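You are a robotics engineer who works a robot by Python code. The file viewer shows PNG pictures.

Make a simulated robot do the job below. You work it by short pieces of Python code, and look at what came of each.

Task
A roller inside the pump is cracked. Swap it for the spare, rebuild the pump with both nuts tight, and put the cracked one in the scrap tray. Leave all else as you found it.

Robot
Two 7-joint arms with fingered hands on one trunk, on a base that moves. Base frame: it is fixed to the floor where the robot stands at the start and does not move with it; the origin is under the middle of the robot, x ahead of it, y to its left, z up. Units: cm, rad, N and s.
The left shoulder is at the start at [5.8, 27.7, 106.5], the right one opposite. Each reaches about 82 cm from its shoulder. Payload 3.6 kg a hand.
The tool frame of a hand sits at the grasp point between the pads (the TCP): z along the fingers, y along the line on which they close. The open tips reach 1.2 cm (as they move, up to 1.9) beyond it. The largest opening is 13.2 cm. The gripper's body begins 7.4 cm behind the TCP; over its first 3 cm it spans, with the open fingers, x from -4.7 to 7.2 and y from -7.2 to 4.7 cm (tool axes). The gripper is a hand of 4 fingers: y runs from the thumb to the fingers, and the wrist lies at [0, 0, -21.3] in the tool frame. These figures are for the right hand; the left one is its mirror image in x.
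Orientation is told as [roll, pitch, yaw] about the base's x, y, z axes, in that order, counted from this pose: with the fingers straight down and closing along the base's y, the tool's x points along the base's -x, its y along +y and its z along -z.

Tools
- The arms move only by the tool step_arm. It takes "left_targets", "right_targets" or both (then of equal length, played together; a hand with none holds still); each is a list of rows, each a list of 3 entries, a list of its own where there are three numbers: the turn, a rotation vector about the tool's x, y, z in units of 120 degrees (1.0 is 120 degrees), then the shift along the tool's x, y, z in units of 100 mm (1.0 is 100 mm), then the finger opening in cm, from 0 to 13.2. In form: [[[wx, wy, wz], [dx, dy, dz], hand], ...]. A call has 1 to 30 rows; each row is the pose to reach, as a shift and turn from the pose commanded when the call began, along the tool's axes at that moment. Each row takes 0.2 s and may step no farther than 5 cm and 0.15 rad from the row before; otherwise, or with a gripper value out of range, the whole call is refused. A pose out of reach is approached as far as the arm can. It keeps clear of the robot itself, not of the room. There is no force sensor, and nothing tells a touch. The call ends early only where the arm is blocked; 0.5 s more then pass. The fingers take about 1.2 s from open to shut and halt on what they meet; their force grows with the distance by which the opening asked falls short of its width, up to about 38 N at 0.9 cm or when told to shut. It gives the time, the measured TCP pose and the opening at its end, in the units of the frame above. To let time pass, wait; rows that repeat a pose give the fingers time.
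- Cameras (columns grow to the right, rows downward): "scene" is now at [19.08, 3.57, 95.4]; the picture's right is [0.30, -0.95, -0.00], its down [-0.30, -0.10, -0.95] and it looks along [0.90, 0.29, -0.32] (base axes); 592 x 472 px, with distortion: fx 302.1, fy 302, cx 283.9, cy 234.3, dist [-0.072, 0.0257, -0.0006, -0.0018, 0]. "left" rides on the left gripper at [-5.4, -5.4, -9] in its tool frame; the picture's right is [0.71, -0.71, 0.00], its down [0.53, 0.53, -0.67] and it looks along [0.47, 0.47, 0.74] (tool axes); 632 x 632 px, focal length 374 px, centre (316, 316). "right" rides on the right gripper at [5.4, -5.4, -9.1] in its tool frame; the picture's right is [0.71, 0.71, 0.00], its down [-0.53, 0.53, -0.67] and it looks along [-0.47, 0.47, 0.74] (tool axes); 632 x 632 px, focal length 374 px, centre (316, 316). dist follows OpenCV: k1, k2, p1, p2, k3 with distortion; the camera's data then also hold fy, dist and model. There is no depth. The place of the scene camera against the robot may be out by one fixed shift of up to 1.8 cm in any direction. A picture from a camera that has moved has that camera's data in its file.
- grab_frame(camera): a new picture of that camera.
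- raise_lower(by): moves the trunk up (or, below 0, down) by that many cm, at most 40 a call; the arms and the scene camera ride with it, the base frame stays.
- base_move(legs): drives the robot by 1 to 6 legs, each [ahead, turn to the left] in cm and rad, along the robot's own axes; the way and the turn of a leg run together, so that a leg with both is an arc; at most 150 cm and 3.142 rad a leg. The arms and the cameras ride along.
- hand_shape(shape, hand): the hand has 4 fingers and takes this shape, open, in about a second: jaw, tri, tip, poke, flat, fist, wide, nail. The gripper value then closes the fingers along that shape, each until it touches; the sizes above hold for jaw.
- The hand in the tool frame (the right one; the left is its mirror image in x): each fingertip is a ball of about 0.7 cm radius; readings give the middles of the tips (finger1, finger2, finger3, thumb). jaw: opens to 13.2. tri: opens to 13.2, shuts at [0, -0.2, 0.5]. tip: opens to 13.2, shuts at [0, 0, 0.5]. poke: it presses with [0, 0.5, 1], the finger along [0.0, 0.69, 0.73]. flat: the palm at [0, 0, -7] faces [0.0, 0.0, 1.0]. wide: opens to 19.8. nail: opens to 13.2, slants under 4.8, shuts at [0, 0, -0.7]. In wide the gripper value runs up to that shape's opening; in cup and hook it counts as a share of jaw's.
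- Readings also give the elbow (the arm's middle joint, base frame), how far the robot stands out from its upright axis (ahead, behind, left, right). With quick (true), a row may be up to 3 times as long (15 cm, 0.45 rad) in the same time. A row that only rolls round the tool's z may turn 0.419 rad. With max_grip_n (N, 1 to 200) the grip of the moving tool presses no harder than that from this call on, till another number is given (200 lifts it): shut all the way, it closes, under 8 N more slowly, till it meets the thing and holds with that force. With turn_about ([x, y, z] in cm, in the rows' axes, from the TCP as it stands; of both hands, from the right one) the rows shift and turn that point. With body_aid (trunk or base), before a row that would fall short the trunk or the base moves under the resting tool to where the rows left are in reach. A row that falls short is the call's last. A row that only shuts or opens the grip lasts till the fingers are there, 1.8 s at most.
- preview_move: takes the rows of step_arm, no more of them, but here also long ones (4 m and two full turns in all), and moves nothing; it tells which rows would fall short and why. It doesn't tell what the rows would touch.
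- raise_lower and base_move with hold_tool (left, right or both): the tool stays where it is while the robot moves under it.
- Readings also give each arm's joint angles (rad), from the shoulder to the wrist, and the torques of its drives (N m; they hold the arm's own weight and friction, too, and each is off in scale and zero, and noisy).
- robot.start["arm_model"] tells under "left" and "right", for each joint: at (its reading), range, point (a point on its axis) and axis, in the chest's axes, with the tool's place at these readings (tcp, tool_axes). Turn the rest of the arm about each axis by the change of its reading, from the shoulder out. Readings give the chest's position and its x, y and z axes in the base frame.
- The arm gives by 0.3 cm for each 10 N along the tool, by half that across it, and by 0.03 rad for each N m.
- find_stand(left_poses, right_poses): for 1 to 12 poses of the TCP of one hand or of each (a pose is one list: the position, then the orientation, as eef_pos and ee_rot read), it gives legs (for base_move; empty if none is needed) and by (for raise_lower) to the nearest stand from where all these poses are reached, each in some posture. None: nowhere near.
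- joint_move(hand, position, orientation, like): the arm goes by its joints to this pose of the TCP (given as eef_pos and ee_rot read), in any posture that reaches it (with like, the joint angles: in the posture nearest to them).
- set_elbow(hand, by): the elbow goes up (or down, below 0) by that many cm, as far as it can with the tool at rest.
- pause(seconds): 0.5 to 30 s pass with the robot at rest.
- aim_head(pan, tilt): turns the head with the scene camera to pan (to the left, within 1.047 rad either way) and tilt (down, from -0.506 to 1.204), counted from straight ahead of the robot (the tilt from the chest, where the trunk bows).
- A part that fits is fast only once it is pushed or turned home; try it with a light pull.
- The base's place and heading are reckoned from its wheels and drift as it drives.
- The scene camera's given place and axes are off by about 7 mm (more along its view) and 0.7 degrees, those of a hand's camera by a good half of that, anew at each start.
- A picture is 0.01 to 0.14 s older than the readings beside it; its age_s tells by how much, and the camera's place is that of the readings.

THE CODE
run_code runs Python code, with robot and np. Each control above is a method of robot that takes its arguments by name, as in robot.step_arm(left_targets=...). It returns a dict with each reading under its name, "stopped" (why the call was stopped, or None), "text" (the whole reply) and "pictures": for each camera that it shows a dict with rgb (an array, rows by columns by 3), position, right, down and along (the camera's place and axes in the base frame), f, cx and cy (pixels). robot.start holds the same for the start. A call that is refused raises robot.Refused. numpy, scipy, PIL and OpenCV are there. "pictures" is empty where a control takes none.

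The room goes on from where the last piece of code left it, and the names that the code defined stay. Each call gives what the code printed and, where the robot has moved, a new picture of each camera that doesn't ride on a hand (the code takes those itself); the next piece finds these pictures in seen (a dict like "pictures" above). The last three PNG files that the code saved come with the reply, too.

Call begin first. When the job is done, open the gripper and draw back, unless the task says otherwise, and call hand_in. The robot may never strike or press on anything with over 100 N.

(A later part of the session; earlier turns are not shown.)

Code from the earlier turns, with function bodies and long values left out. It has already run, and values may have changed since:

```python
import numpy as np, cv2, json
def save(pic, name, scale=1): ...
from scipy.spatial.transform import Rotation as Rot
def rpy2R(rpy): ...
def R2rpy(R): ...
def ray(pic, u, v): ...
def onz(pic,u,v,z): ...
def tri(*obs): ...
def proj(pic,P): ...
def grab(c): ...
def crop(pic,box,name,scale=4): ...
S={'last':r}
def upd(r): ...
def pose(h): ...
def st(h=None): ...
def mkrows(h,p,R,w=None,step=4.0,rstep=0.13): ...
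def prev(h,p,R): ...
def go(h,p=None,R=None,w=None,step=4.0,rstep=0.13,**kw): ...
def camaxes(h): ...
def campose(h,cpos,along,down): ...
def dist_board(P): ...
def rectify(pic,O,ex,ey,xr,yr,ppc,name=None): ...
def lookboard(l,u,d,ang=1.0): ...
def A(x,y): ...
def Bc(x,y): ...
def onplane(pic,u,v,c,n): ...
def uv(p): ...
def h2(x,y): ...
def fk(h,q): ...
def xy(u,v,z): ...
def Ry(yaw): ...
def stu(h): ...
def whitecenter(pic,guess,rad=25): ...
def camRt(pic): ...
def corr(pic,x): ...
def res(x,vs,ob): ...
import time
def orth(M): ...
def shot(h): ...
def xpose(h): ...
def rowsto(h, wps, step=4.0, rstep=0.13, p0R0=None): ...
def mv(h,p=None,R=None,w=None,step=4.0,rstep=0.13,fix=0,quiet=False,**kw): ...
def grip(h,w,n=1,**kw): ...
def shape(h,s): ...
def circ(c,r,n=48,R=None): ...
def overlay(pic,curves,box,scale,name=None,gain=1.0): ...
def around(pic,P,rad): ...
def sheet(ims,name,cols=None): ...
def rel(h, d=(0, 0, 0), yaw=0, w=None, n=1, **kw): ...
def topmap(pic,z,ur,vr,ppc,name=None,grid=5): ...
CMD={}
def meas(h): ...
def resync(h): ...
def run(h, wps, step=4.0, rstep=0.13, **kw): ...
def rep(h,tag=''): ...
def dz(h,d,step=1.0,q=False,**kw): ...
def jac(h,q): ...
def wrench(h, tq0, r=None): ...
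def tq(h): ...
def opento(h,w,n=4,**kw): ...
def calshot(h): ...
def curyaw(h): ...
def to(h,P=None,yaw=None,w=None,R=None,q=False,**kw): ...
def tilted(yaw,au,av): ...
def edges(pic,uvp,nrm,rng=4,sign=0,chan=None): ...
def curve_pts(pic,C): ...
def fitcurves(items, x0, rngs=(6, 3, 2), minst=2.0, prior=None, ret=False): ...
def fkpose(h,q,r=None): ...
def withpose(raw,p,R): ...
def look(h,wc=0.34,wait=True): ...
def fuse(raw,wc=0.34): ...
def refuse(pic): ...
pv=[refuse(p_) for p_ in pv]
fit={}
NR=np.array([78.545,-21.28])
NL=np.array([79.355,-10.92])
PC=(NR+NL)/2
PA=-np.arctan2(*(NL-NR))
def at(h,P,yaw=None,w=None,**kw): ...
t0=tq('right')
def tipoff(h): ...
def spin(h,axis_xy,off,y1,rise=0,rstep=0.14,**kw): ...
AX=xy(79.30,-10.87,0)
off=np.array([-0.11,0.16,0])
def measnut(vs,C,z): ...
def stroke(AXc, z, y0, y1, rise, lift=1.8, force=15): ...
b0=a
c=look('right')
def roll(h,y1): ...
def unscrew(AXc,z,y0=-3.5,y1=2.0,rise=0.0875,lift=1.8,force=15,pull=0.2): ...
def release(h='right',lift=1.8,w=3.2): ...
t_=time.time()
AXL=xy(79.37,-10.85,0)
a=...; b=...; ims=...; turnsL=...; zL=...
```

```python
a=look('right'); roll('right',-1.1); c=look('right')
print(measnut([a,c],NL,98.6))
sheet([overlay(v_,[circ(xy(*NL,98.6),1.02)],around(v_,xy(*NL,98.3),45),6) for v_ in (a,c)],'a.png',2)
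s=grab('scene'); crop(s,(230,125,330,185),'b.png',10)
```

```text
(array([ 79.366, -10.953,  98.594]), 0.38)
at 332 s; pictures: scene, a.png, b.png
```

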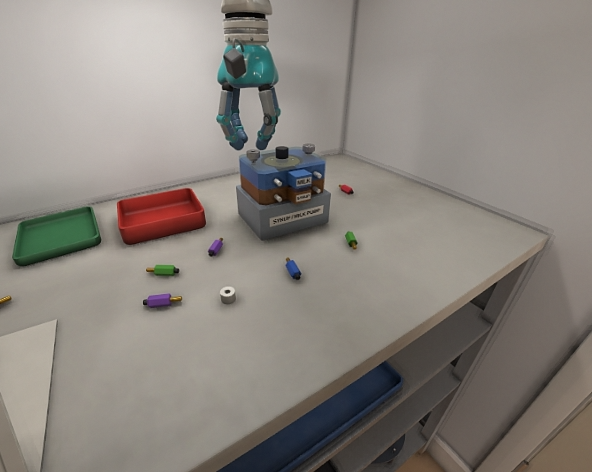

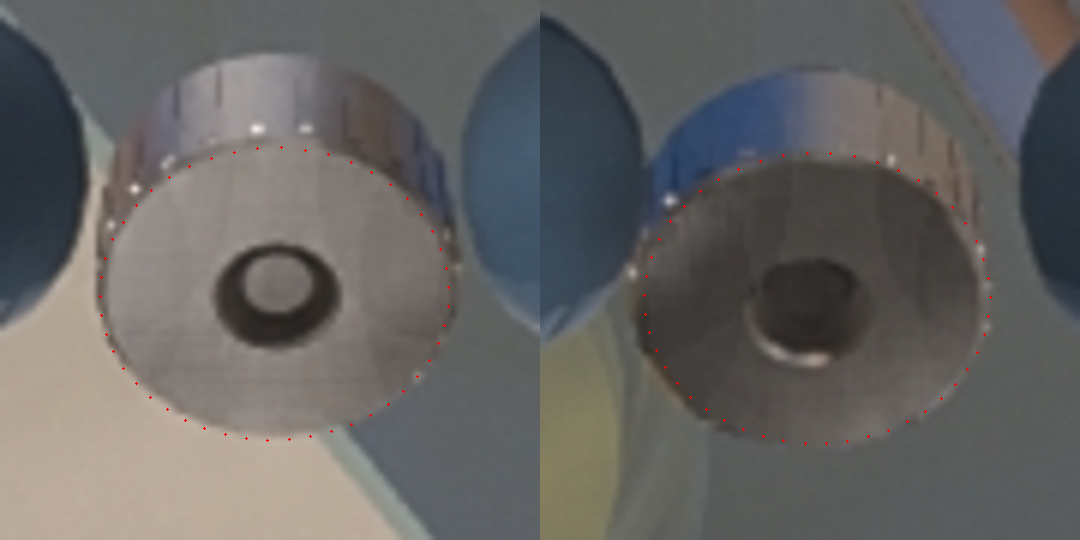

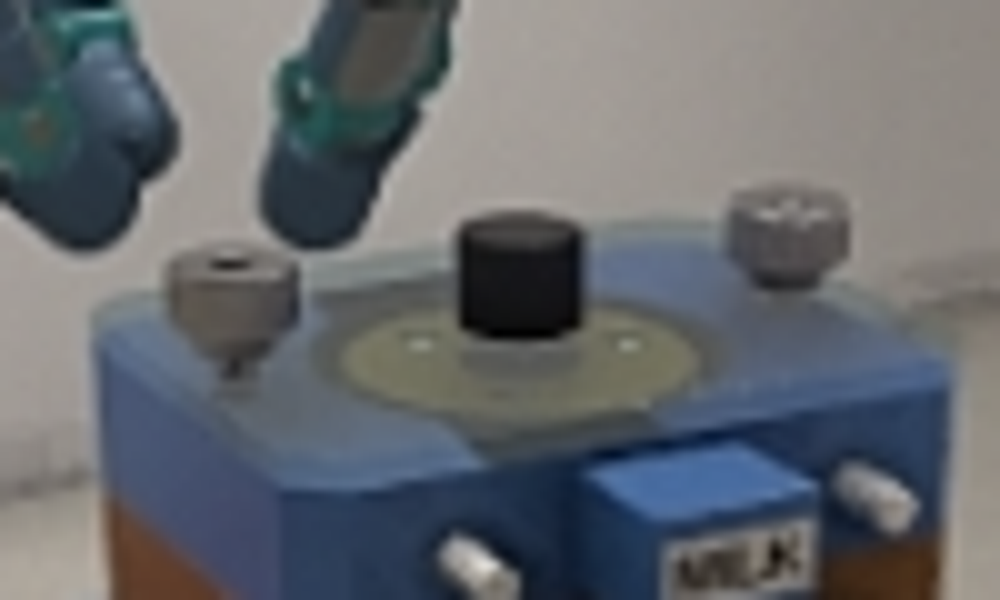

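```python
for n,k,a in [('blue',2,(856,537)),('green',2,(518,685)),('purple',2,(606,740)),('purple2',0,(985,238)),('red1',4,(948,494)),('red2',4,(912,611)),('spare',2,(733,685))]:
    print(n,uv(onz(pv[k],*h2(*a),85.7 if n!='spare' else 86.34)))
for n,k,a in [('wallcorner',4,(568,930)),('edgeR',4,(308,748)),('foot',2,(472,818)),('boardcorner',2,(712,898))]:
    print(n,uv(onz(pv[k],*h2(*a),85.0)))
h='right'
to(h,[79.40,-10.88,100.6],-1.1,q=True); roll(h,-0.47)
to(h,[79.40,-10.88,98.72],-0.47,step=0.9); t0=tq(h)
run(h,[(None,None,0)],max_grip_n=7); opento(h,0,2); a=look(h)
dz(h,0.6,step=0.3); print(wrench(h,t0))
dz(h,1.6,step=0.4); b=look(h); print(wrench(h,t0))
dz(h,1.5); c=look(h)
sheet([overlay(v_,[[xy(*NL,98.35)]],(246,200,396,380),3) for v_ in (a,b,c)],'a.png',3)
```

```text
blue [64.707 -9.031 85.7  ]
green [74.165  6.779 85.7  ]
purple [68.058  8.544 85.7  ]
purple2 [75.754 -1.937 85.7  ]
red1 [ 85.284 -29.338  85.7  ]
red2 [ 81.958 -34.889  85.7  ]
spare [64.668  0.878 86.34 ]
wallcorner [ 48.622 -53.592  85.   ]
edgeR [ 48.578 -27.249  85.   ]
foot [71.739 20.375 85.   ]
boardcorner [52.454 21.65  85.   ]
 right cmd [ 79.4  -10.88  98.72] err [-0.08  0.01  0.16] rerr [0.002 0.005 0.   ] w 3.17 q7 -0.246 elb [ 54. -23. 127.] tq [16.14, 5.29, 4.76, -1.37, -0.04, 0.0, -0.03]
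width 1.51 tips [[1.23, -0.01, 0.47], [0.0, 1.4, 0.49], [-1.46, 0.05, 0.49], [-0.03, -1.53, 0.49]]
 right cmd [ 79.4  -10.88  99.32] err [-0.13 -0.16  0.08] rerr [0.002 0.003 0.001] w 1.51 q7 -0.244 elb [ 54. -23. 127.] tq [15.92, 5.58, 4.94, -1.1, 0.02, -0.04, 0.02]
[ 0.41  -0.095 -0.076]
 right cmd [ 79.4  -10.88 100.92] err [-0.06 -0.16  0.19] rerr [0.003 0.004 0.001] w 1.53 q7 -0.251 elb [ 54. -23. 128.] tq [16.0, 5.22, 4.47, -1.64, -0.1, 0.05, -0.03]
[-0.167  0.284  0.004]
 right cmd [ 79.4  -10.88 102.42] err [-0.08 -0.03  0.07] rerr [0.003 0.004 0.001] w 1.53 q7 -0.25 elb [ 54. -23. 129.] tq [15.22, 4.76, 4.89, -2.08, 0.01, -0.06, -0.06]
at 340 s; pictures: scene, a.png
```

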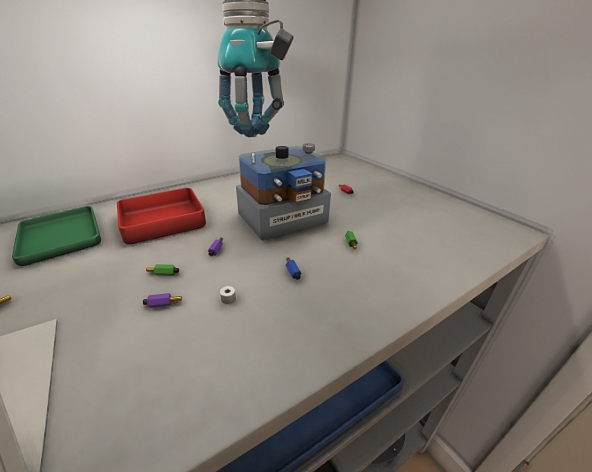

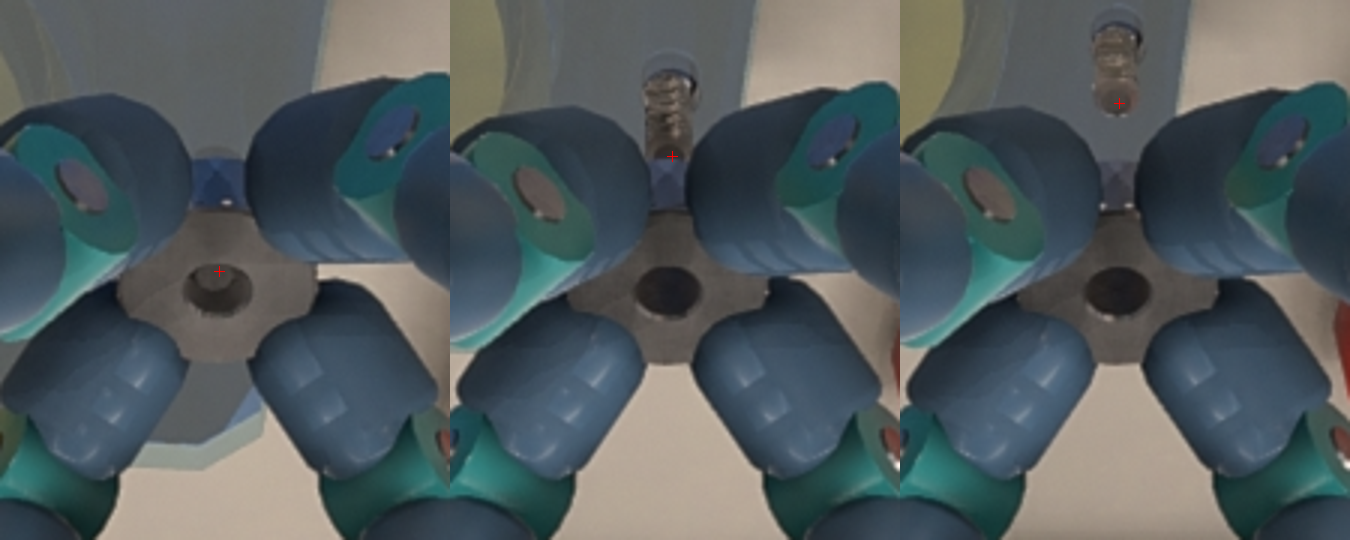

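```python
def lower_until(h,zmin,step=0.12,Fmax=2.5,box=(246,200,396,380),verbose=True):
    t0=tq(h); out=[]
    while CMD[h][0][2]>zmin+1e-3:
        dz(h,-min(step,CMD[h][0][2]-zmin),q=True); a=look(h,wc=0,wait=False); F=wrench(h,t0); out.append(a)
        if verbose: print('  z',round(CMD[h][0][2],2),'err',np.round(uv(a['fp']-CMD[h][0]),2),'F',np.round(F,1),'w',S['last'][h+'_width'])
        if F[2]>Fmax: break
    return out
to(h,[70,0.8,103],-0.47,q=True); to(h,[70,0.8,88],-0.47,q=True); to(h,[70,0.8,87.0],-0.47)
o=lower_until(h,86.4,0.15)
sheet([overlay(v_,[],(266,230,376,340),3) for v_ in o],'a.png')
```

```text
right cmd [70.   0.8 87. ] err [-0.05 -0.1   0.16] rerr [-0.     0.001 -0.001] w 1.49 q7 0.264 elb [ 55. -20. 122.] tq [14.51, 5.05, 5.23, -0.11, -0.01, -0.04, -0.02]
  z 86.85 err [-0.05 -0.06  0.19] F [-0.7 -0.3  1. ] w 1.49
  z 86.7 err [-0.08  0.05  0.22] F [-0.3 -0.2  0.2] w 1.49
  z 86.55 err [ 0.02 -0.06  0.17] F [-0.3 -0.1 -0.2] w 1.48
  z 86.4 err [-0.14 -0.07  0.2 ] F [-0.1  0.4 -0.4] w 1.48
at 346 s; pictures: scene, a.png
```

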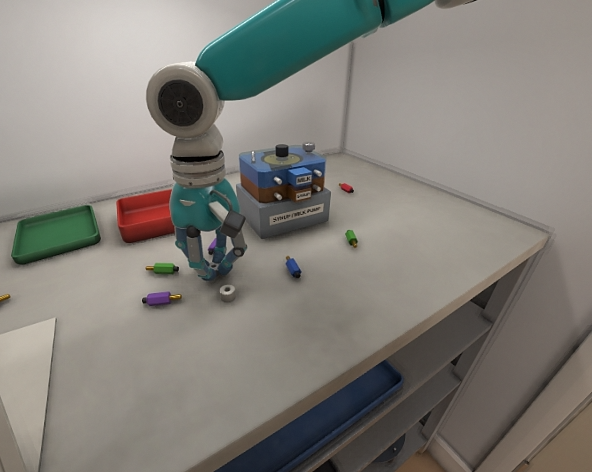

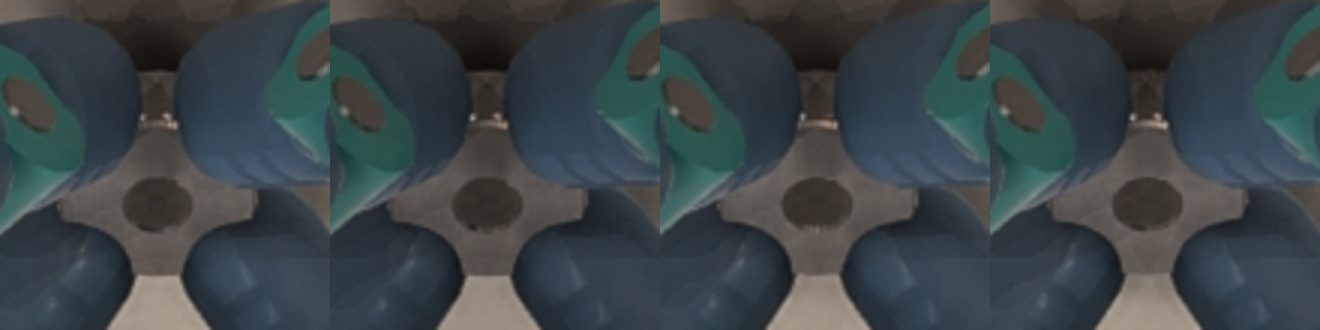

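```python
o=lower_until(h,86.04,0.12,Fmax=2)
sheet([overlay(v_,[],(266,230,376,340),3) for v_ in o],'a.png')
```

```text
z 86.28 err [ 0.08 -0.06  0.25] F [ 0.6 -1.2  3. ] w 1.52
at 347 s; pictures: scene, a.png
```

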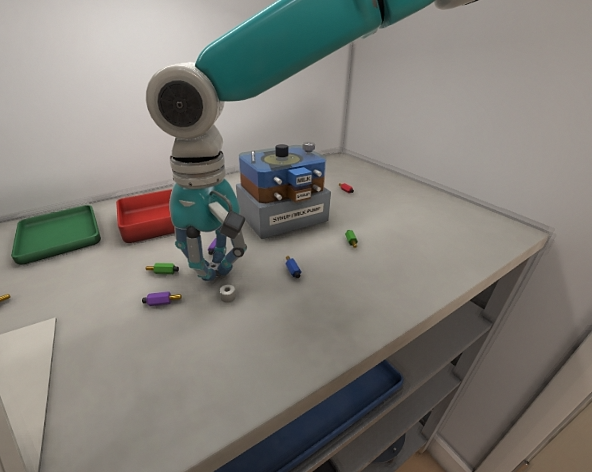

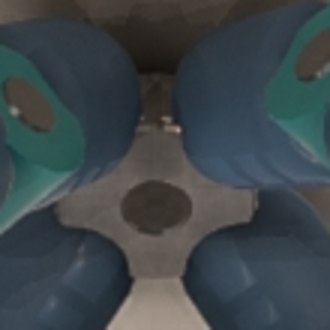

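```python
dz(h,0.06,q=True)
run(h,[(None,None,1.9),(None,None,2.3),(None,None,2.7),(None,None,3.0),(None,None,3.2),(None,None,3.2)]); dz(h,2.5,q=True); a=look(h)
print(uv(onz(a,*proj(a,xy(70,0.75,86.5))[0],86.5)))
ims=[overlay(a,[circ(xy(70,0.75,86.5),1.02)],around(a,xy(70,0.75,86.5),60),3.5)]
to(h,[70,0.8,103],-0.47,q=True)
AXR=xy(NR[0]+0.07,NR[1]+0.07,0)
to(h,[*uv(AXR)[:2],102],-0.47,q=True)
zR=98.35
for i in range(3):
    a,b,F2,rose=unscrew(AXR,zR,pull=0.1); zR+=0.0875
    ims+=[overlay(a,[],(266,240,376,350),3.5)]
    dz('right',-0.1,q=True); release()
sheet(ims,'a.png',4)
```

```text
[70.    0.75 86.5 ]
z 98.35 axis [ 78.62 -21.34] w 1.49 1.43 F [-0.1  3.1 -3.9] tq7 -0.04 | pull F [-1.6 -1.1 -0.7] rose 0.0
z 98.44 axis [ 78.61 -21.2 ] w 1.61 1.48 F [ 0.4 -1.5 -6.3] tq7 0.03 | pull F [-0.7  0.2 -0.4] rose 0.0
z 98.53 axis [ 78.64 -21.26] w 1.34 1.3 F [-0.   1.5 -0.6] tq7 -0.06 | pull F [ 1.7 -0.6 -2.4] rose 0.02
at 416 s; pictures: scene, a.png
```

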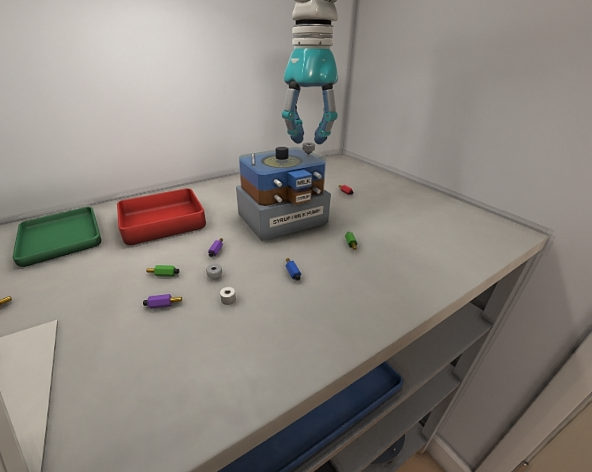

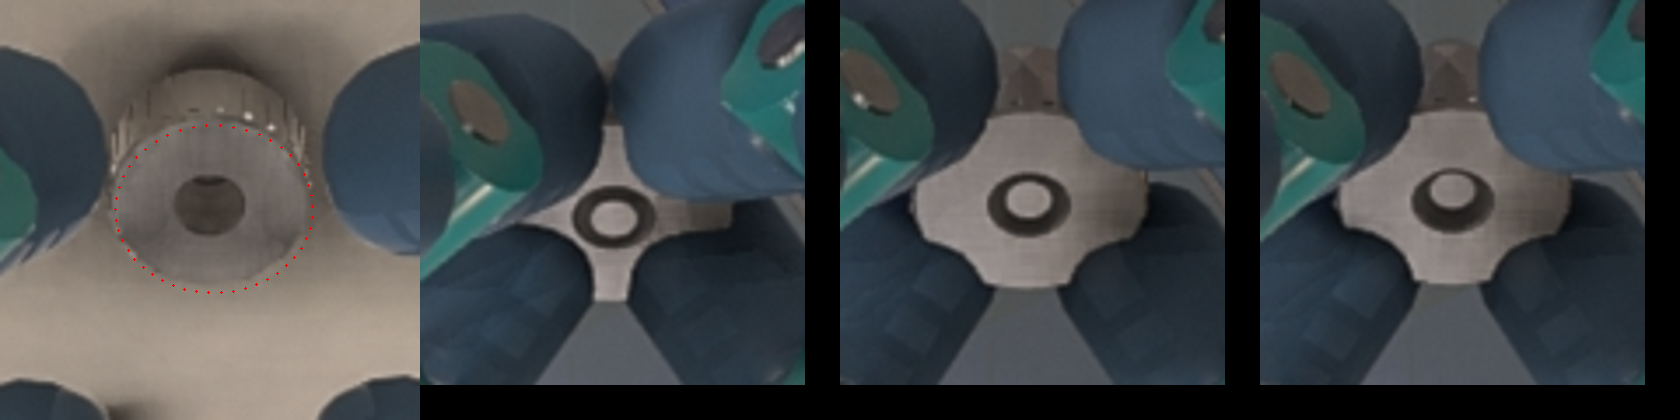

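```python
a,b,F2,rose=unscrew(AXR,98.62,y0=-3.5,y1=1.5,rise=0.08,force=8,pull=0.25)
ims=[overlay(v_,[],(266,240,376,350),3.5) for v_ in (a,b)]
dz(h,-0.3,q=True); release()
to(h,[*uv(AXR)[:2],100.6],curyaw(h),q=True); roll(h,-0.47)
to(h,[*uv(AXR)[:2],98.72],-0.47,step=0.9); t0=tq(h)
run(h,[(None,None,0)],max_grip_n=5); opento(h,0,2); a=look(h)
dz(h,0.3,step=0.15); F=wrench(h,t0); print(F); b=look(h)
ims+=[overlay(v_,[],(266,240,376,350),3.5) for v_ in (a,b)]
sheet(ims,'a.png',4)
```

```text
z 98.62 axis [ 78.59 -21.28] w 1.44 1.46 F [ 0.9 -0.6 -1.4] tq7 0.04 | pull F [-0.   0.7 -0. ] rose 0.24
 right cmd [ 78.61 -21.21  98.72] err [-0.06 -0.13  0.07] rerr [ 0.003  0.005 -0.003] w 3.02 q7 -0.445 elb [ 51. -28. 126.] tq [15.71, 6.13, 4.62, -1.29, -0.02, 0.04, 0.02]
width 1.27 tips [[1.47, 0.05, 0.64], [-0.03, 1.47, 0.7], [-1.43, -0.06, 0.59], [0.0, -1.31, 0.57]]
 right cmd [ 78.61 -21.21  99.02] err [ 0.   -0.11 -0.02] rerr [ 0.001  0.005 -0.004] w 1.27 q7 -0.442 elb [ 51. -28. 127.] tq [15.68, 6.34, 4.78, -1.5, 0.07, 0.0, 0.06]
[ 0.257  0.009 -0.405]
at 442 s; pictures: scene, a.png
```

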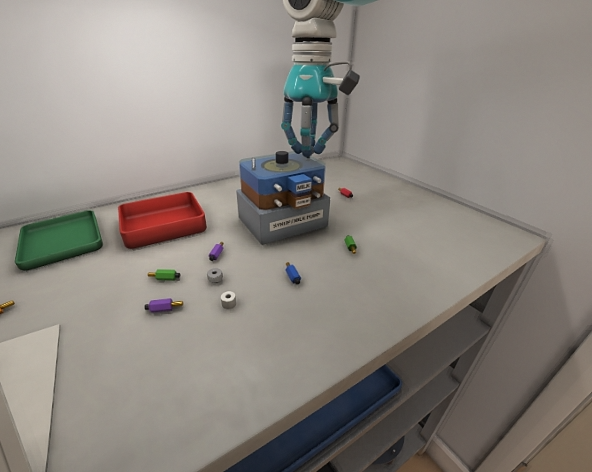

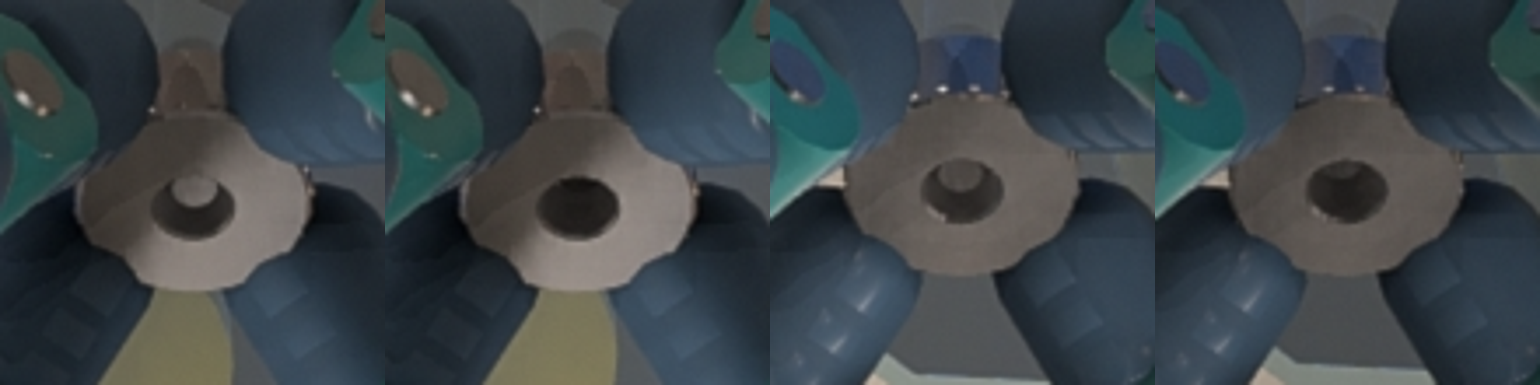

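```python
dz(h,1.8,step=0.4,q=True); dz(h,2,q=True); a=look(h); ims=[overlay(a,[[xy(*NR,98.35)]],(246,180,396,360),2.5)]
to(h,[72,-8,103],-0.47,q=True); to(h,[69.5,-4.6,101],-0.47,q=True); to(h,[69.5,-4.6,88],-0.47,q=True); to(h,[69.5,-4.6,86.9],-0.47)
o=lower_until(h,86.25,0.12,Fmax=2)
ims+=[overlay(v_,[],(246,200,396,380),2.5) for v_ in (o[0],o[-1])]
sheet(ims,'a.png')
```

```text
right cmd [69.5 -4.6 86.9] err [0.11 0.11 0.03] rerr [ 0.002  0.004 -0.003] w 1.32 q7 0.194 elb [ 53. -24. 122.] tq [14.47, 5.49, 5.28, -0.13, -0.02, 0.0, 0.06]
  z 86.78 err [ 0.04 -0.07  0.  ] F [ 0.1 -0.   0.2] w 1.32
  z 86.66 err [-0.   -0.14  0.1 ] F [0.2 0.2 0.4] w 1.32
  z 86.54 err [-0.01 -0.14  0.22] F [ 0.2  0.2 -0.2] w 1.32
  z 86.42 err [ 0.04 -0.03  0.18] F [-0.7 -0.2  2.1] w 1.32
at 451 s; pictures: scene, a.png
```

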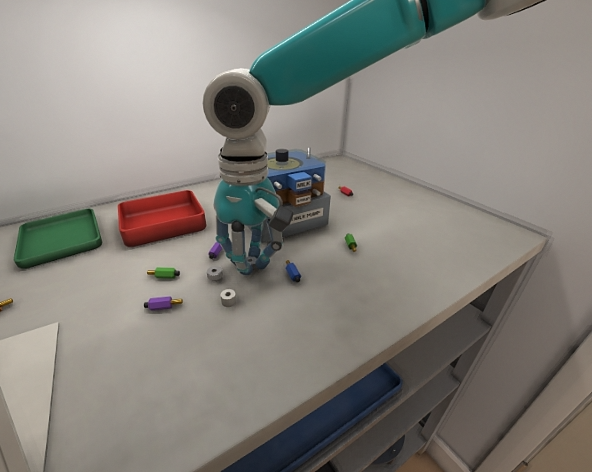

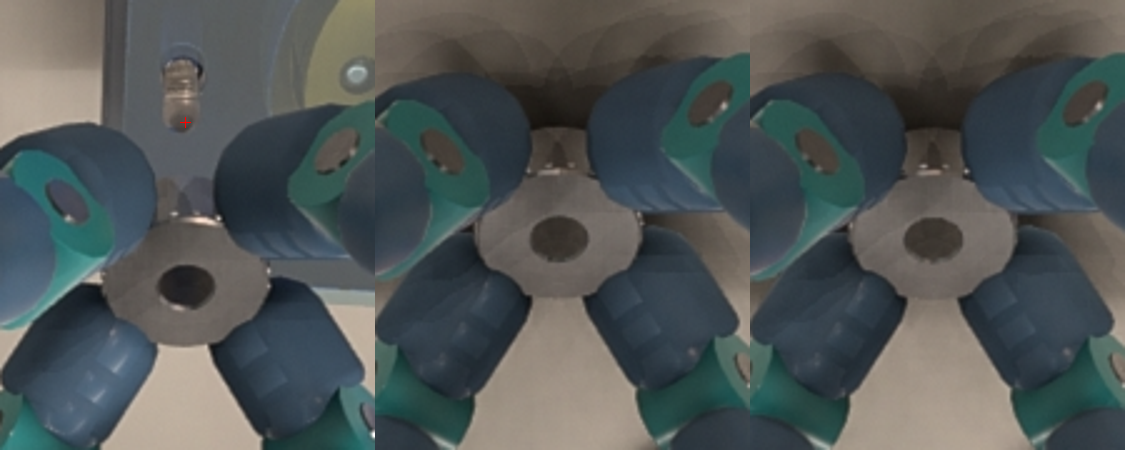

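```python
def softopen(h,w=3.2):
    w0=S['last'][h+'_width']; ws=[w0+0.45,w0+0.8,w0+1.2]; ws=[x for x in ws if x<w]+[w]*3
    return run(h,[(None,None,x) for x in ws])
dz(h,0.04,q=True); softopen(h); dz(h,3,q=True); a=look(h)
ims=[overlay(a,[circ(xy(69.5,-4.7,86.5),1.02)],around(a,xy(69.5,-4.7,86.5),60),3.5)]
to(h,[69.5,-4.6,102],-0.47,q=True)
KC=PC+[0.06,0.1]
to(h,[*KC,102],-0.47,q=True); lidref=look(h); to(h,[*KC,98.3],-0.47,step=0.9); t0=tq(h)
run(h,[(None,None,0)],max_grip_n=10); opento(h,0,2); a=look(h); lid0=a
for d in (0.3,0.5,0.6):
    dz(h,d,step=0.3); print(wrench(h,t0))
b=look(h)
save(a,'b.png',1.5); save(b,'c.png',1.5); sheet(ims,'a.png')
```

```text
right cmd [ 79.01 -16.    98.3 ] err [-0.01 -0.14 -0.1 ] rerr [ 0.002  0.002 -0.002] w 3.18 q7 -0.333 elb [ 53. -26. 126.] tq [15.42, 6.34, 4.97, -0.96, 0.01, 0.03, -0.04]
width 1.74 tips [[1.63, -0.03, 0.55], [0.04, 1.5, 0.53], [-1.47, -0.03, 0.51], [-0.04, -1.5, 0.52]]
 right cmd [ 79.01 -16.    98.6 ] err [-0.02 -0.08  0.02] rerr [ 0.002  0.001 -0.002] w 1.74 q7 -0.33 elb [ 53. -26. 126.] tq [16.2, 5.84, 4.99, -0.67, 0.21, -0.08, 0.01]
[ 0.866 -0.793 -1.072]
 right cmd [ 79.01 -16.    99.1 ] err [ 0.03 -0.06  0.06] rerr [ 0.001  0.    -0.002] w 1.74 q7 -0.33 elb [ 52. -26. 127.] tq [15.77, 5.12, 4.99, -1.09, 0.17, -0.13, 0.02]
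[ 0.74  -0.696 -0.413]
 right cmd [ 79.01 -16.    99.7 ] err [-0.07 -0.08  0.05] rerr [ 0.002  0.001 -0.002] w 1.74 q7 -0.33 elb [ 52. -26. 127.] tq [15.94, 5.93, 5.13, -1.12, 0.16, -0.12, -0.03]
[ 0.77  -0.315 -1.103]
at 465 s; pictures: scene, b.png, c.png, a.png
```

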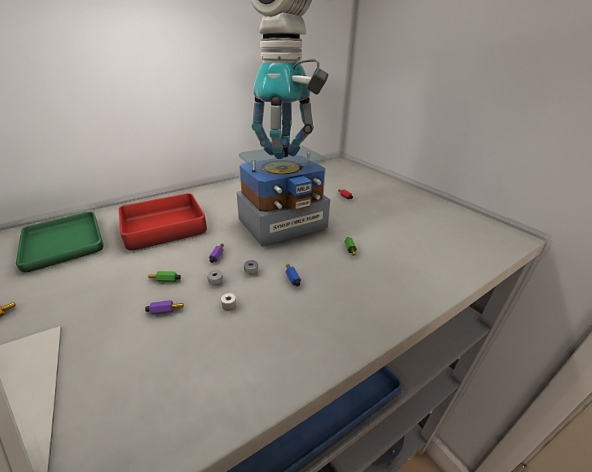

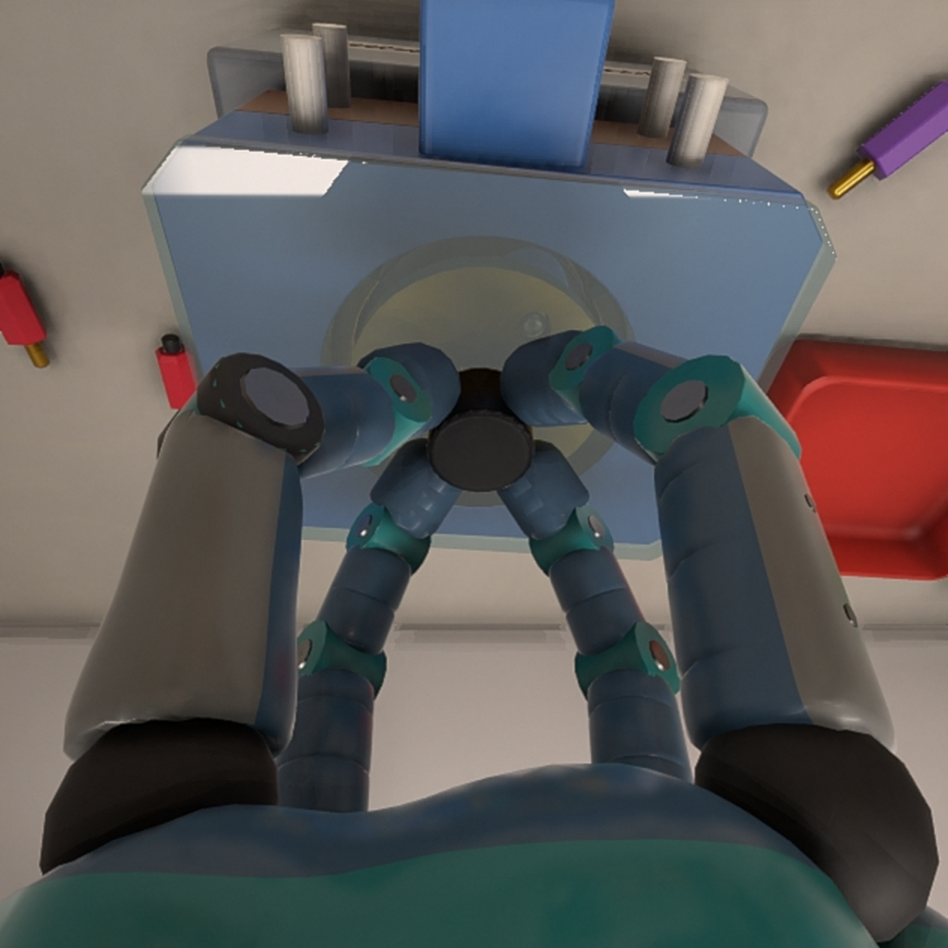

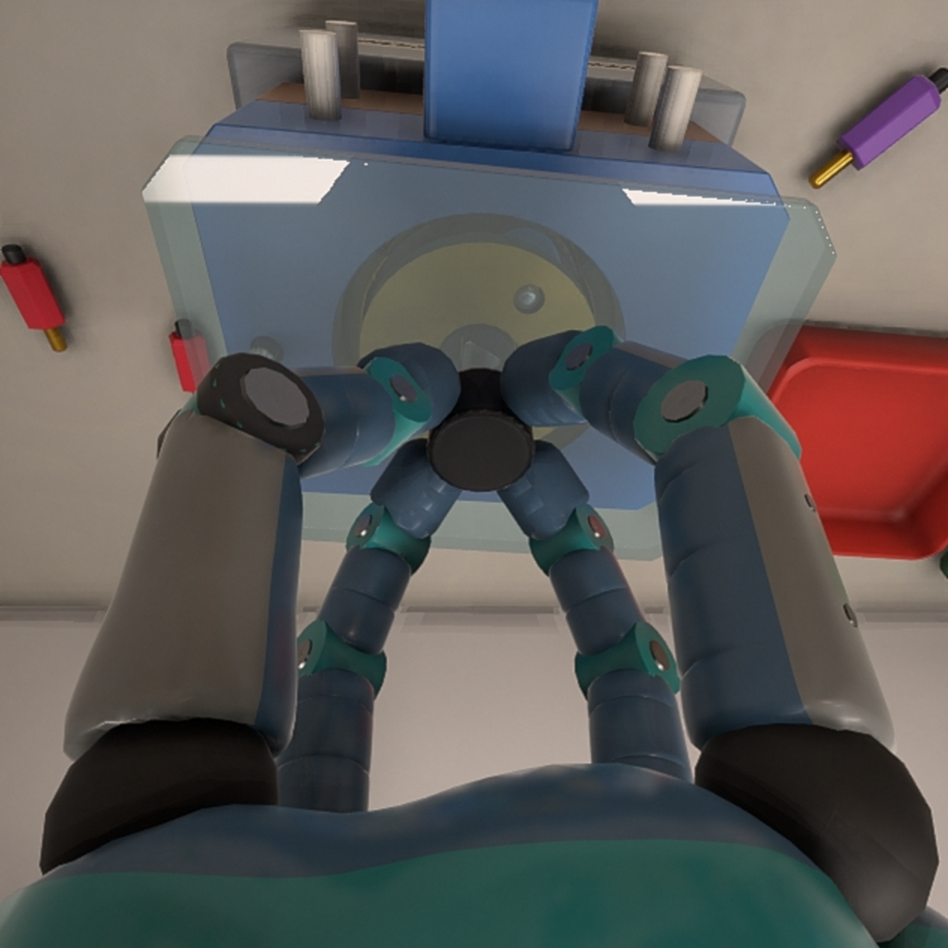

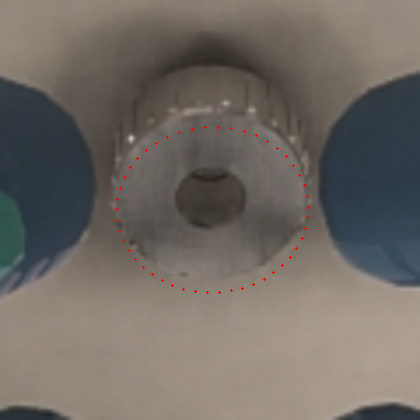

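```python
dz(h,1.2,step=0.4,q=True); dz(h,2.5,q=True)
prev(h,xy(56.5,9.5,87),Ry(-0.47))
to(h,[66,-4,102],-0.47,q=True,step=3); to(h,[58,6,95],-0.47,step=3); to(h,[56.5,9.5,90],-0.47,step=2); to(h,[56.5,9.5,87.3],-0.47,step=1)
o=lower_until(h,86.5,0.12,Fmax=2)
lid1=o[-1]; save(lid1,'a.png',1.5)
```

```text
every row is in reach
right fingertips at the last pose, as now bent (base frame): [[49.4, 27.0, 86.5], [51.5, 27.6, 86.5], [52.1, 25.6, 86.5], [50.2, 24.9, 86.5]]
 right cmd [58.  6. 95.] err [ 0.12 -0.    0.2 ] rerr [-0.    -0.    -0.003] w 1.75 q7 0.763 elb [ 55. -21. 127.] tq [12.52, 4.51, 6.16, -0.1, 0.13, 0.07, 0.01]
 right cmd [56.5  9.5 90. ] err [0.16 0.03 0.11] rerr [ 0.001  0.001 -0.003] w 1.76 q7 0.843 elb [ 55. -17. 123.] tq [12.78, 4.38, 5.22, 0.76, -0.04, 0.06, -0.01]
 right cmd [56.5  9.5 87.3] err [-0.04 -0.01  0.12] rerr [ 0.     0.002 -0.001] w 1.73 q7 0.841 elb [ 55. -17. 121.] tq [12.77, 4.34, 5.2, 1.24, -0.01, 0.02, 0.04]
  z 87.18 err [ 0.06 -0.12  0.15] F [-0.3 -0.4  1. ] w 1.73
  z 87.06 err [-0.09 -0.15  0.16] F [ 0.1 -0.3 -0.4] w 1.75
  z 86.94 err [-0.02 -0.03  0.18] F [-0.3 -0.4 -0.4] w 1.75
  z 86.82 err [-0.02 -0.03  0.1 ] F [-0.2 -0.1  0.2] w 1.75
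  z 86.7 err [ 0.14 -0.05  0.19] F [ 0.1 -0.  -0.5] w 1.75
  z 86.58 err [ 0.13 -0.02  0.27] F [ 0.2 -0.8  0.9] w 1.82
  z 86.5 err [ 0.03 -0.05  0.33] F [-0.4  0.6  3.5] w 1.82
at 478 s; pictures: scene, a.png
```

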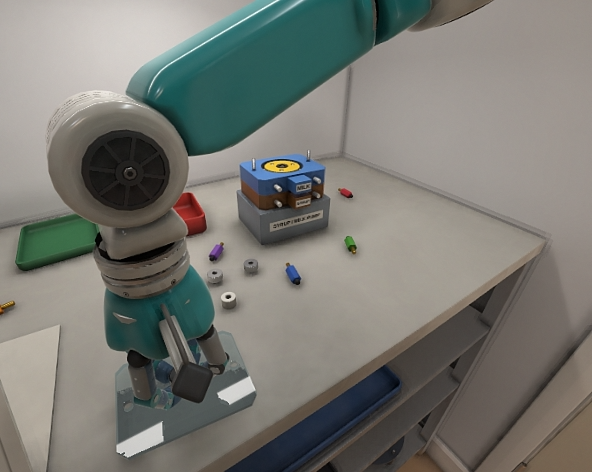

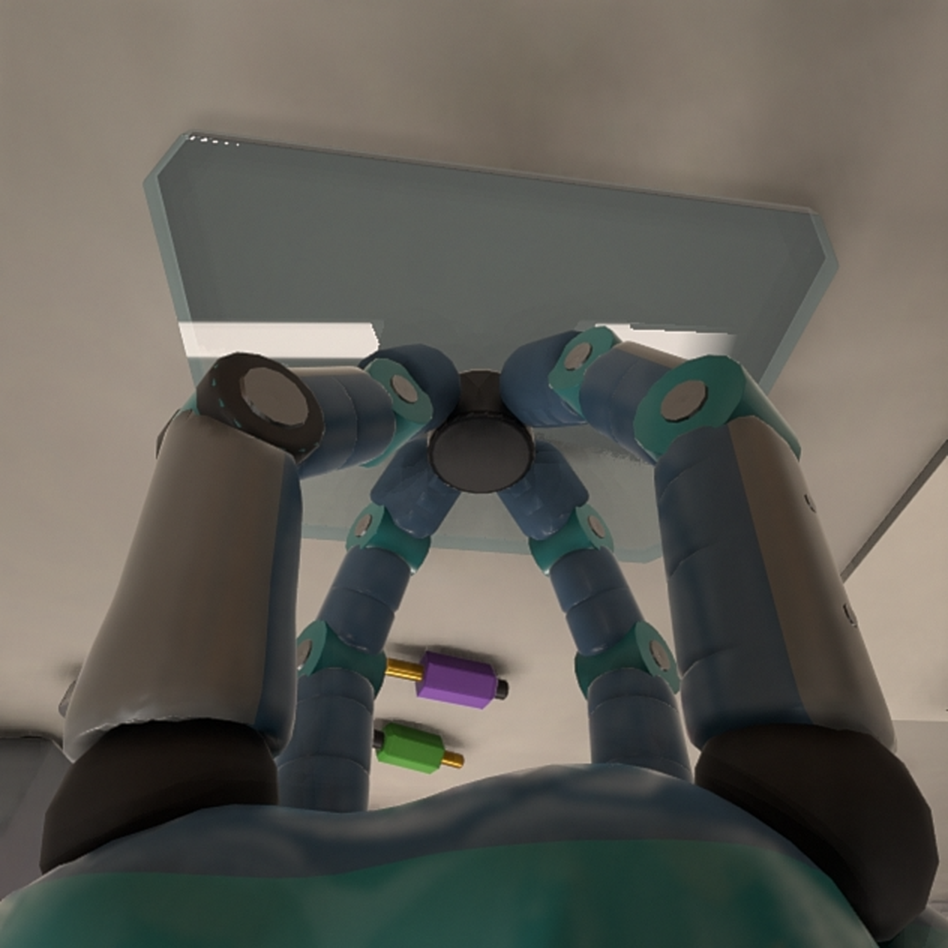

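```python
dz(h,0.1,q=True); softopen(h); dz(h,4,q=True)
to(h,[60,3,100],-0.47,q=True,w=13.2); to(h,[74,-14,104],-0.47,q=True)
pv2=[]
for u,v,z,yaw in [(77,-16,102.5,-0.47),(79,-16,101.5,1.1),(79,-16,101.5,-2.0),(79,-16,101.5,-3.5)]:
    to('right',[u,v,z],yaw); pv2.append(look('right'))
C3=xy(*PC,96.4)
save(pv2[0],'a.png',2)
sheet([overlay(v_,[],around(v_,C3,115),3,gain=1.3) for v_ in pv2],'b.png',2)
```

```text
right cmd [ 77.  -16.  102.5] err [-0.01 -0.13 -0.06] rerr [ 0.002  0.004 -0.   ] w 13.17 q7 -0.255 elb [ 51. -28. 129.] tq [14.86, 6.1, 5.19, -1.03, -0.1, 0.01, 0.01]
 right cmd [ 79.  -16.  101.5] err [-0.06 -0.13  0.18] rerr [0.    0.001 0.005] w 13.17 q7 -1.895 elb [ 52. -26. 127.] tq [14.93, 6.28, 5.02, -0.96, -0.15, 0.04, 0.0]
 right cmd [ 79.  -16.  101.5] err [-0.1  -0.1  -0.04] rerr [ 0.003 -0.001 -0.005] w 13.17 q7 1.218 elb [ 52. -27. 127.] tq [15.9, 5.71, 4.71, -0.63, -0.03, -0.09, -0.05]
 right cmd [ 79.  -16.  101.5] err [-0.1   0.02  0.16] rerr [ 0.001  0.003 -0.006] w 13.17 q7 2.719 elb [ 52. -26. 127.] tq [15.27, 5.71, 5.34, -0.58, -0.03, -0.03, 0.01]
at 498 s; pictures: scene, a.png, b.png
```

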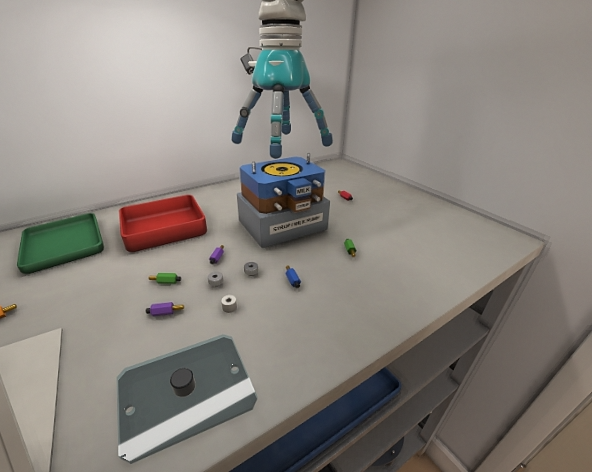

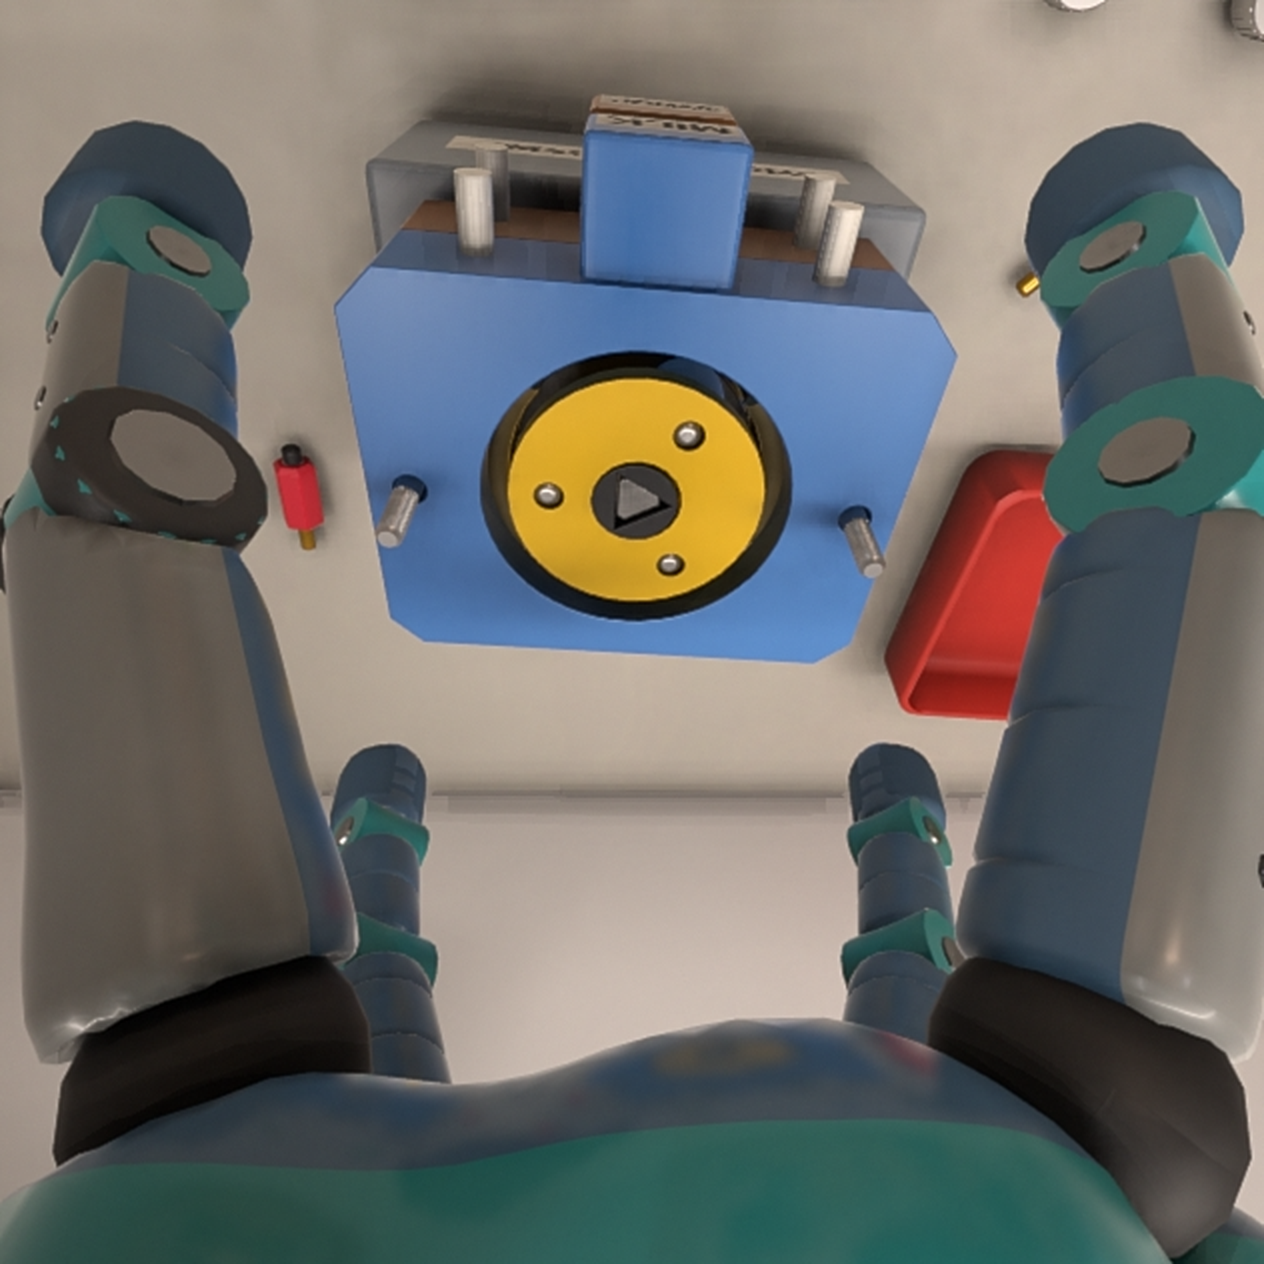

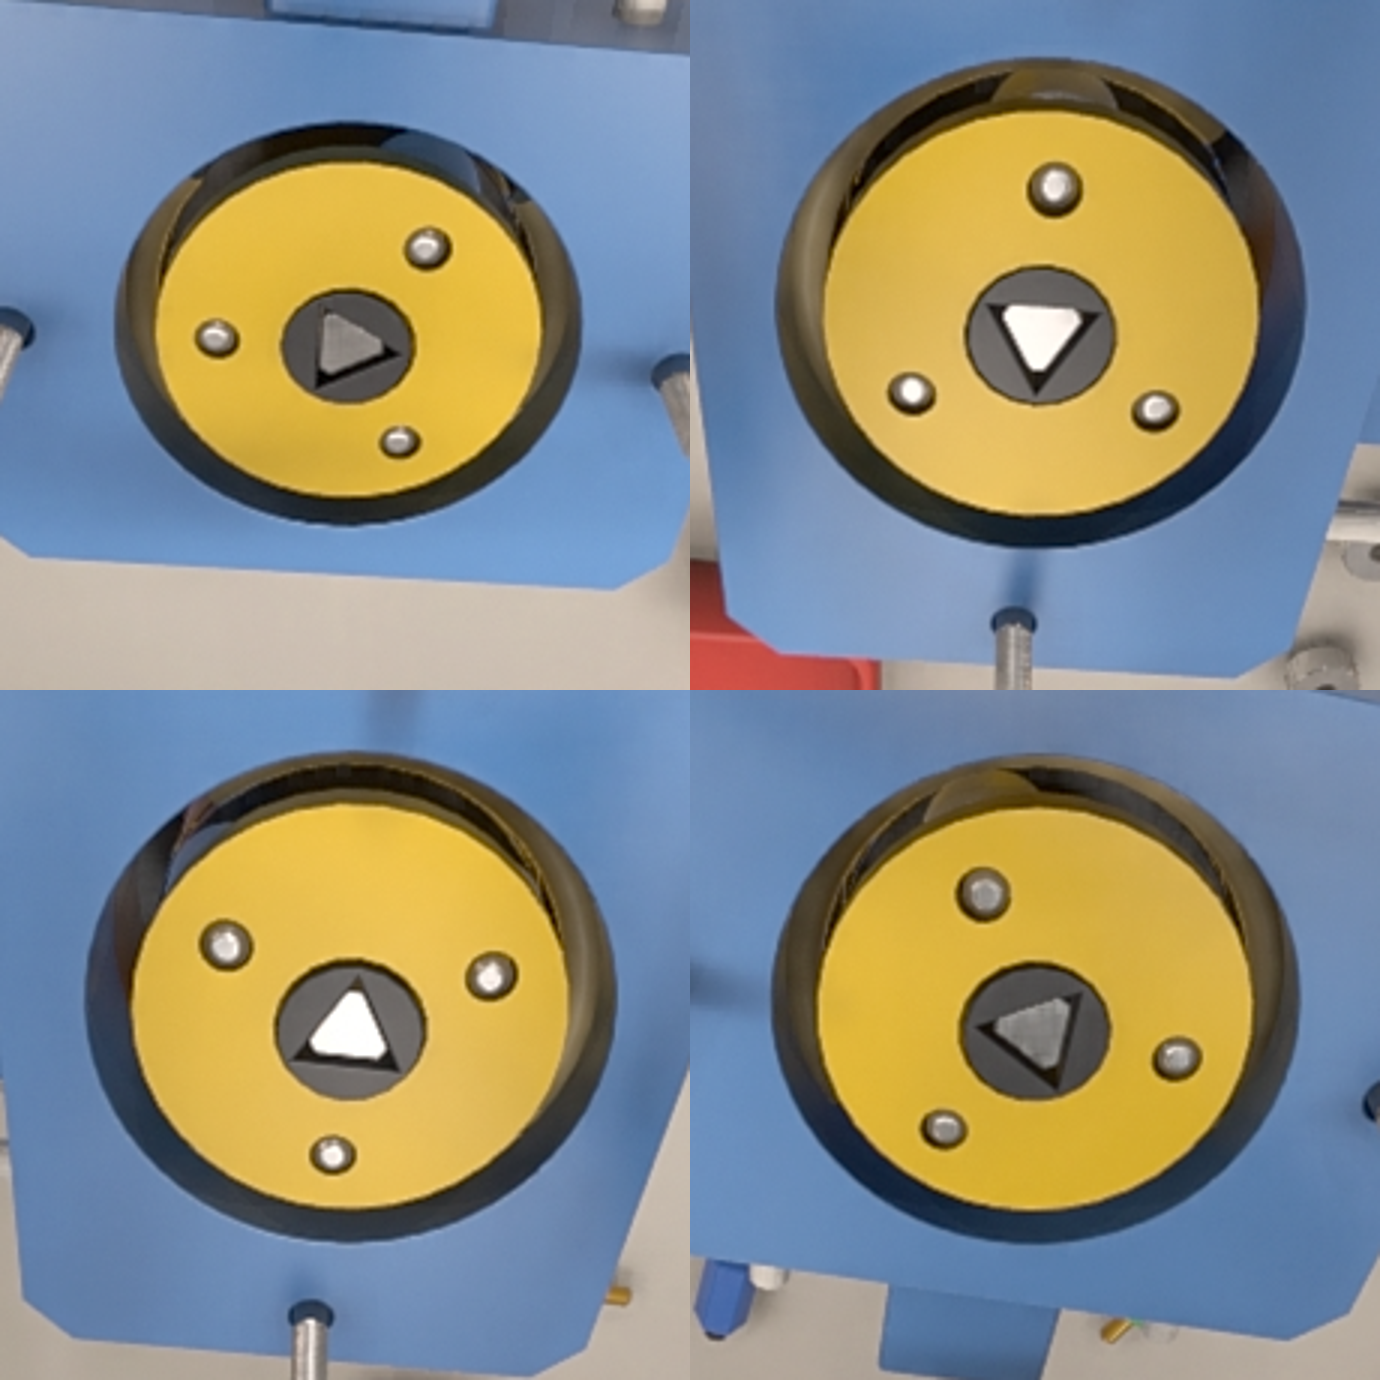

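```python
def PF(c,ang,pts,z):
    # points of a part (x along u, y along v at ang=0) -> base frame
    pts=np.atleast_2d(np.array(pts,float)); ca,sa=np.cos(ang),np.sin(ang)
    return np.array([xy(c[0]+ca*p[0]-sa*p[1],c[1]+sa*p[0]+ca*p[1],z) for p in pts])
def seg(a,b,n=16,t0=0.08,t1=0.92):
    t=np.linspace(t0,t1,n+1)[:,None]; return np.array(a)*(1-t)+np.array(b)*t
def octa(a,b,ch): return [(-a,-b+ch),(-a,b-ch),(-a+ch,b),(a-ch,b),(a,b-ch),(a,-b+ch),(a-ch,-b),(-a+ch,-b)]
def octaitems(vs,ch=0.75,edges_=(0,2,4,6),chan=(-1,0,1)):
    it=[]
    for v_ in vs:
        for k in edges_:
            it.append((v_,lambda x,k=k:seg(*PF(x[:2],x[2],octa(x[4],x[5],ch),x[3])[[k,(k+1)%8]],20),0,chan))
    return it
for a in [(371,268),(335,306),(930,313),(957,355),(390,617),(425,641),(814,663),(850,640)]: print(uv(onz(pv2[0],*h2(*a),96.5))[:2]-PC)
x,e,k=fitcurves(octaitems(pv2),[*PC,PA,96.5,4.7,6.0],rngs=(5,3,2),minst=4); print('housing',x,e,k); HX=x
for n,r_,z_ in (('plate',2.97,96.36),('bore',3.6,96.5),('hubhole',1.0,96.36)):
    x,e,k=fitcurves([(v_,lambda x:circ(x[:3],x[3],96),0,None) for v_ in pv2],np.r_[xy(*PC,z_),r_],rngs=(4,3,2)); fit[n]=x; print(n,uv(x[:3]),x[3],e,k)
def bp(k,x,y):
    b=around(pv2[k],C3,115); return (pv2[k],b[0]+(x-690*(k%2)+0.5)/3-0.5,b[1]+(y-690*(k//2)+0.5)/3-0.5)
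for n,o in dict(pinA=[(216,337),(1055,186),(333,1154),(1177,1058)],pinB=[(427,247),(1155,409),(226,946),(944,1129)],pinC=[(399,441),(911,391),(492,975),(984,895)],shaft=[(349,344),(1041,333),(351,1031),(1036,1031)]).items():
    p,e=tri(*[bp(k,*a) for k,a in enumerate(o)]); d=uv(p)[:2]-PC; print(n,uv(p),e,np.hypot(*d),np.degrees(np.arctan2(d[1],d[0])))
for z in (96.0,96.3): print('tab',[uv(onz(pv2[0],*h2(*a),z))[:2]-PC for a in [(584,131),(753,145),(584,276),(736,289)]])
tabtri=tri((pv2[0],*h2(584,131)),(pv[2],*h2(938,428))); print(uv(tabtri[0])-[*PC,0],tabtri[1])
sheet([overlay(v_,[PF(HX[:2],HX[2],octa(HX[4],HX[5],0.75),HX[3])],(100,0,540,440),1.5) for v_ in pv2],'a.png',2)
```

```text
[-5.148 -4.978]
[-4.458 -5.831]
[-4.365  5.723]
[-3.542  6.492]
[ 3.478 -6.455]
[ 4.338 -5.687]
[5.152 5.038]
[4.278 5.873]
housing [ 78.96  -16.073  -0.076  96.425   4.789   6.202] 0.307053762666119 273
plate [ 78.963 -16.062  96.36 ] 2.9877557586119443 0.21260251794433388 331
bore [ 78.967 -16.067  96.443] 3.60406502205963 0.22656994744806558 334
hubhole [ 78.968 -16.064  96.357] 1.0592180659786585 0.16228797993855207 328
pinA [ 78.797 -18.16   96.23 ] [0.06, 0.09, 0.03, 0.05] 2.065252168842213 -94.25124140779573
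pinB [ 77.265 -14.95   96.251] [0.05, 0.08, 0.02, 0.04] 2.040472160635122 145.67843084517443
pinC [ 80.808 -15.221  96.245] [0.06, 0.08, 0.03, 0.05] 2.0556106144660853 25.32162349313719
shaft [ 78.958 -16.111  96.196] [0.07, 0.09, 0.03, 0.03] 0.01365116711187311 -55.43866325846066
tab [array([-7.245, -0.929]), array([-7.05 ,  2.032]), array([-4.873, -1.023]), array([-4.642,  1.964])]
tab [array([-7.288, -0.914]), array([-7.097,  1.99 ]), array([-4.962, -1.006]), array([-4.735,  1.924])]
[-7.226 -0.91  95.925] [0.02, 0.02]
at 498 s; pictures: a.png
```

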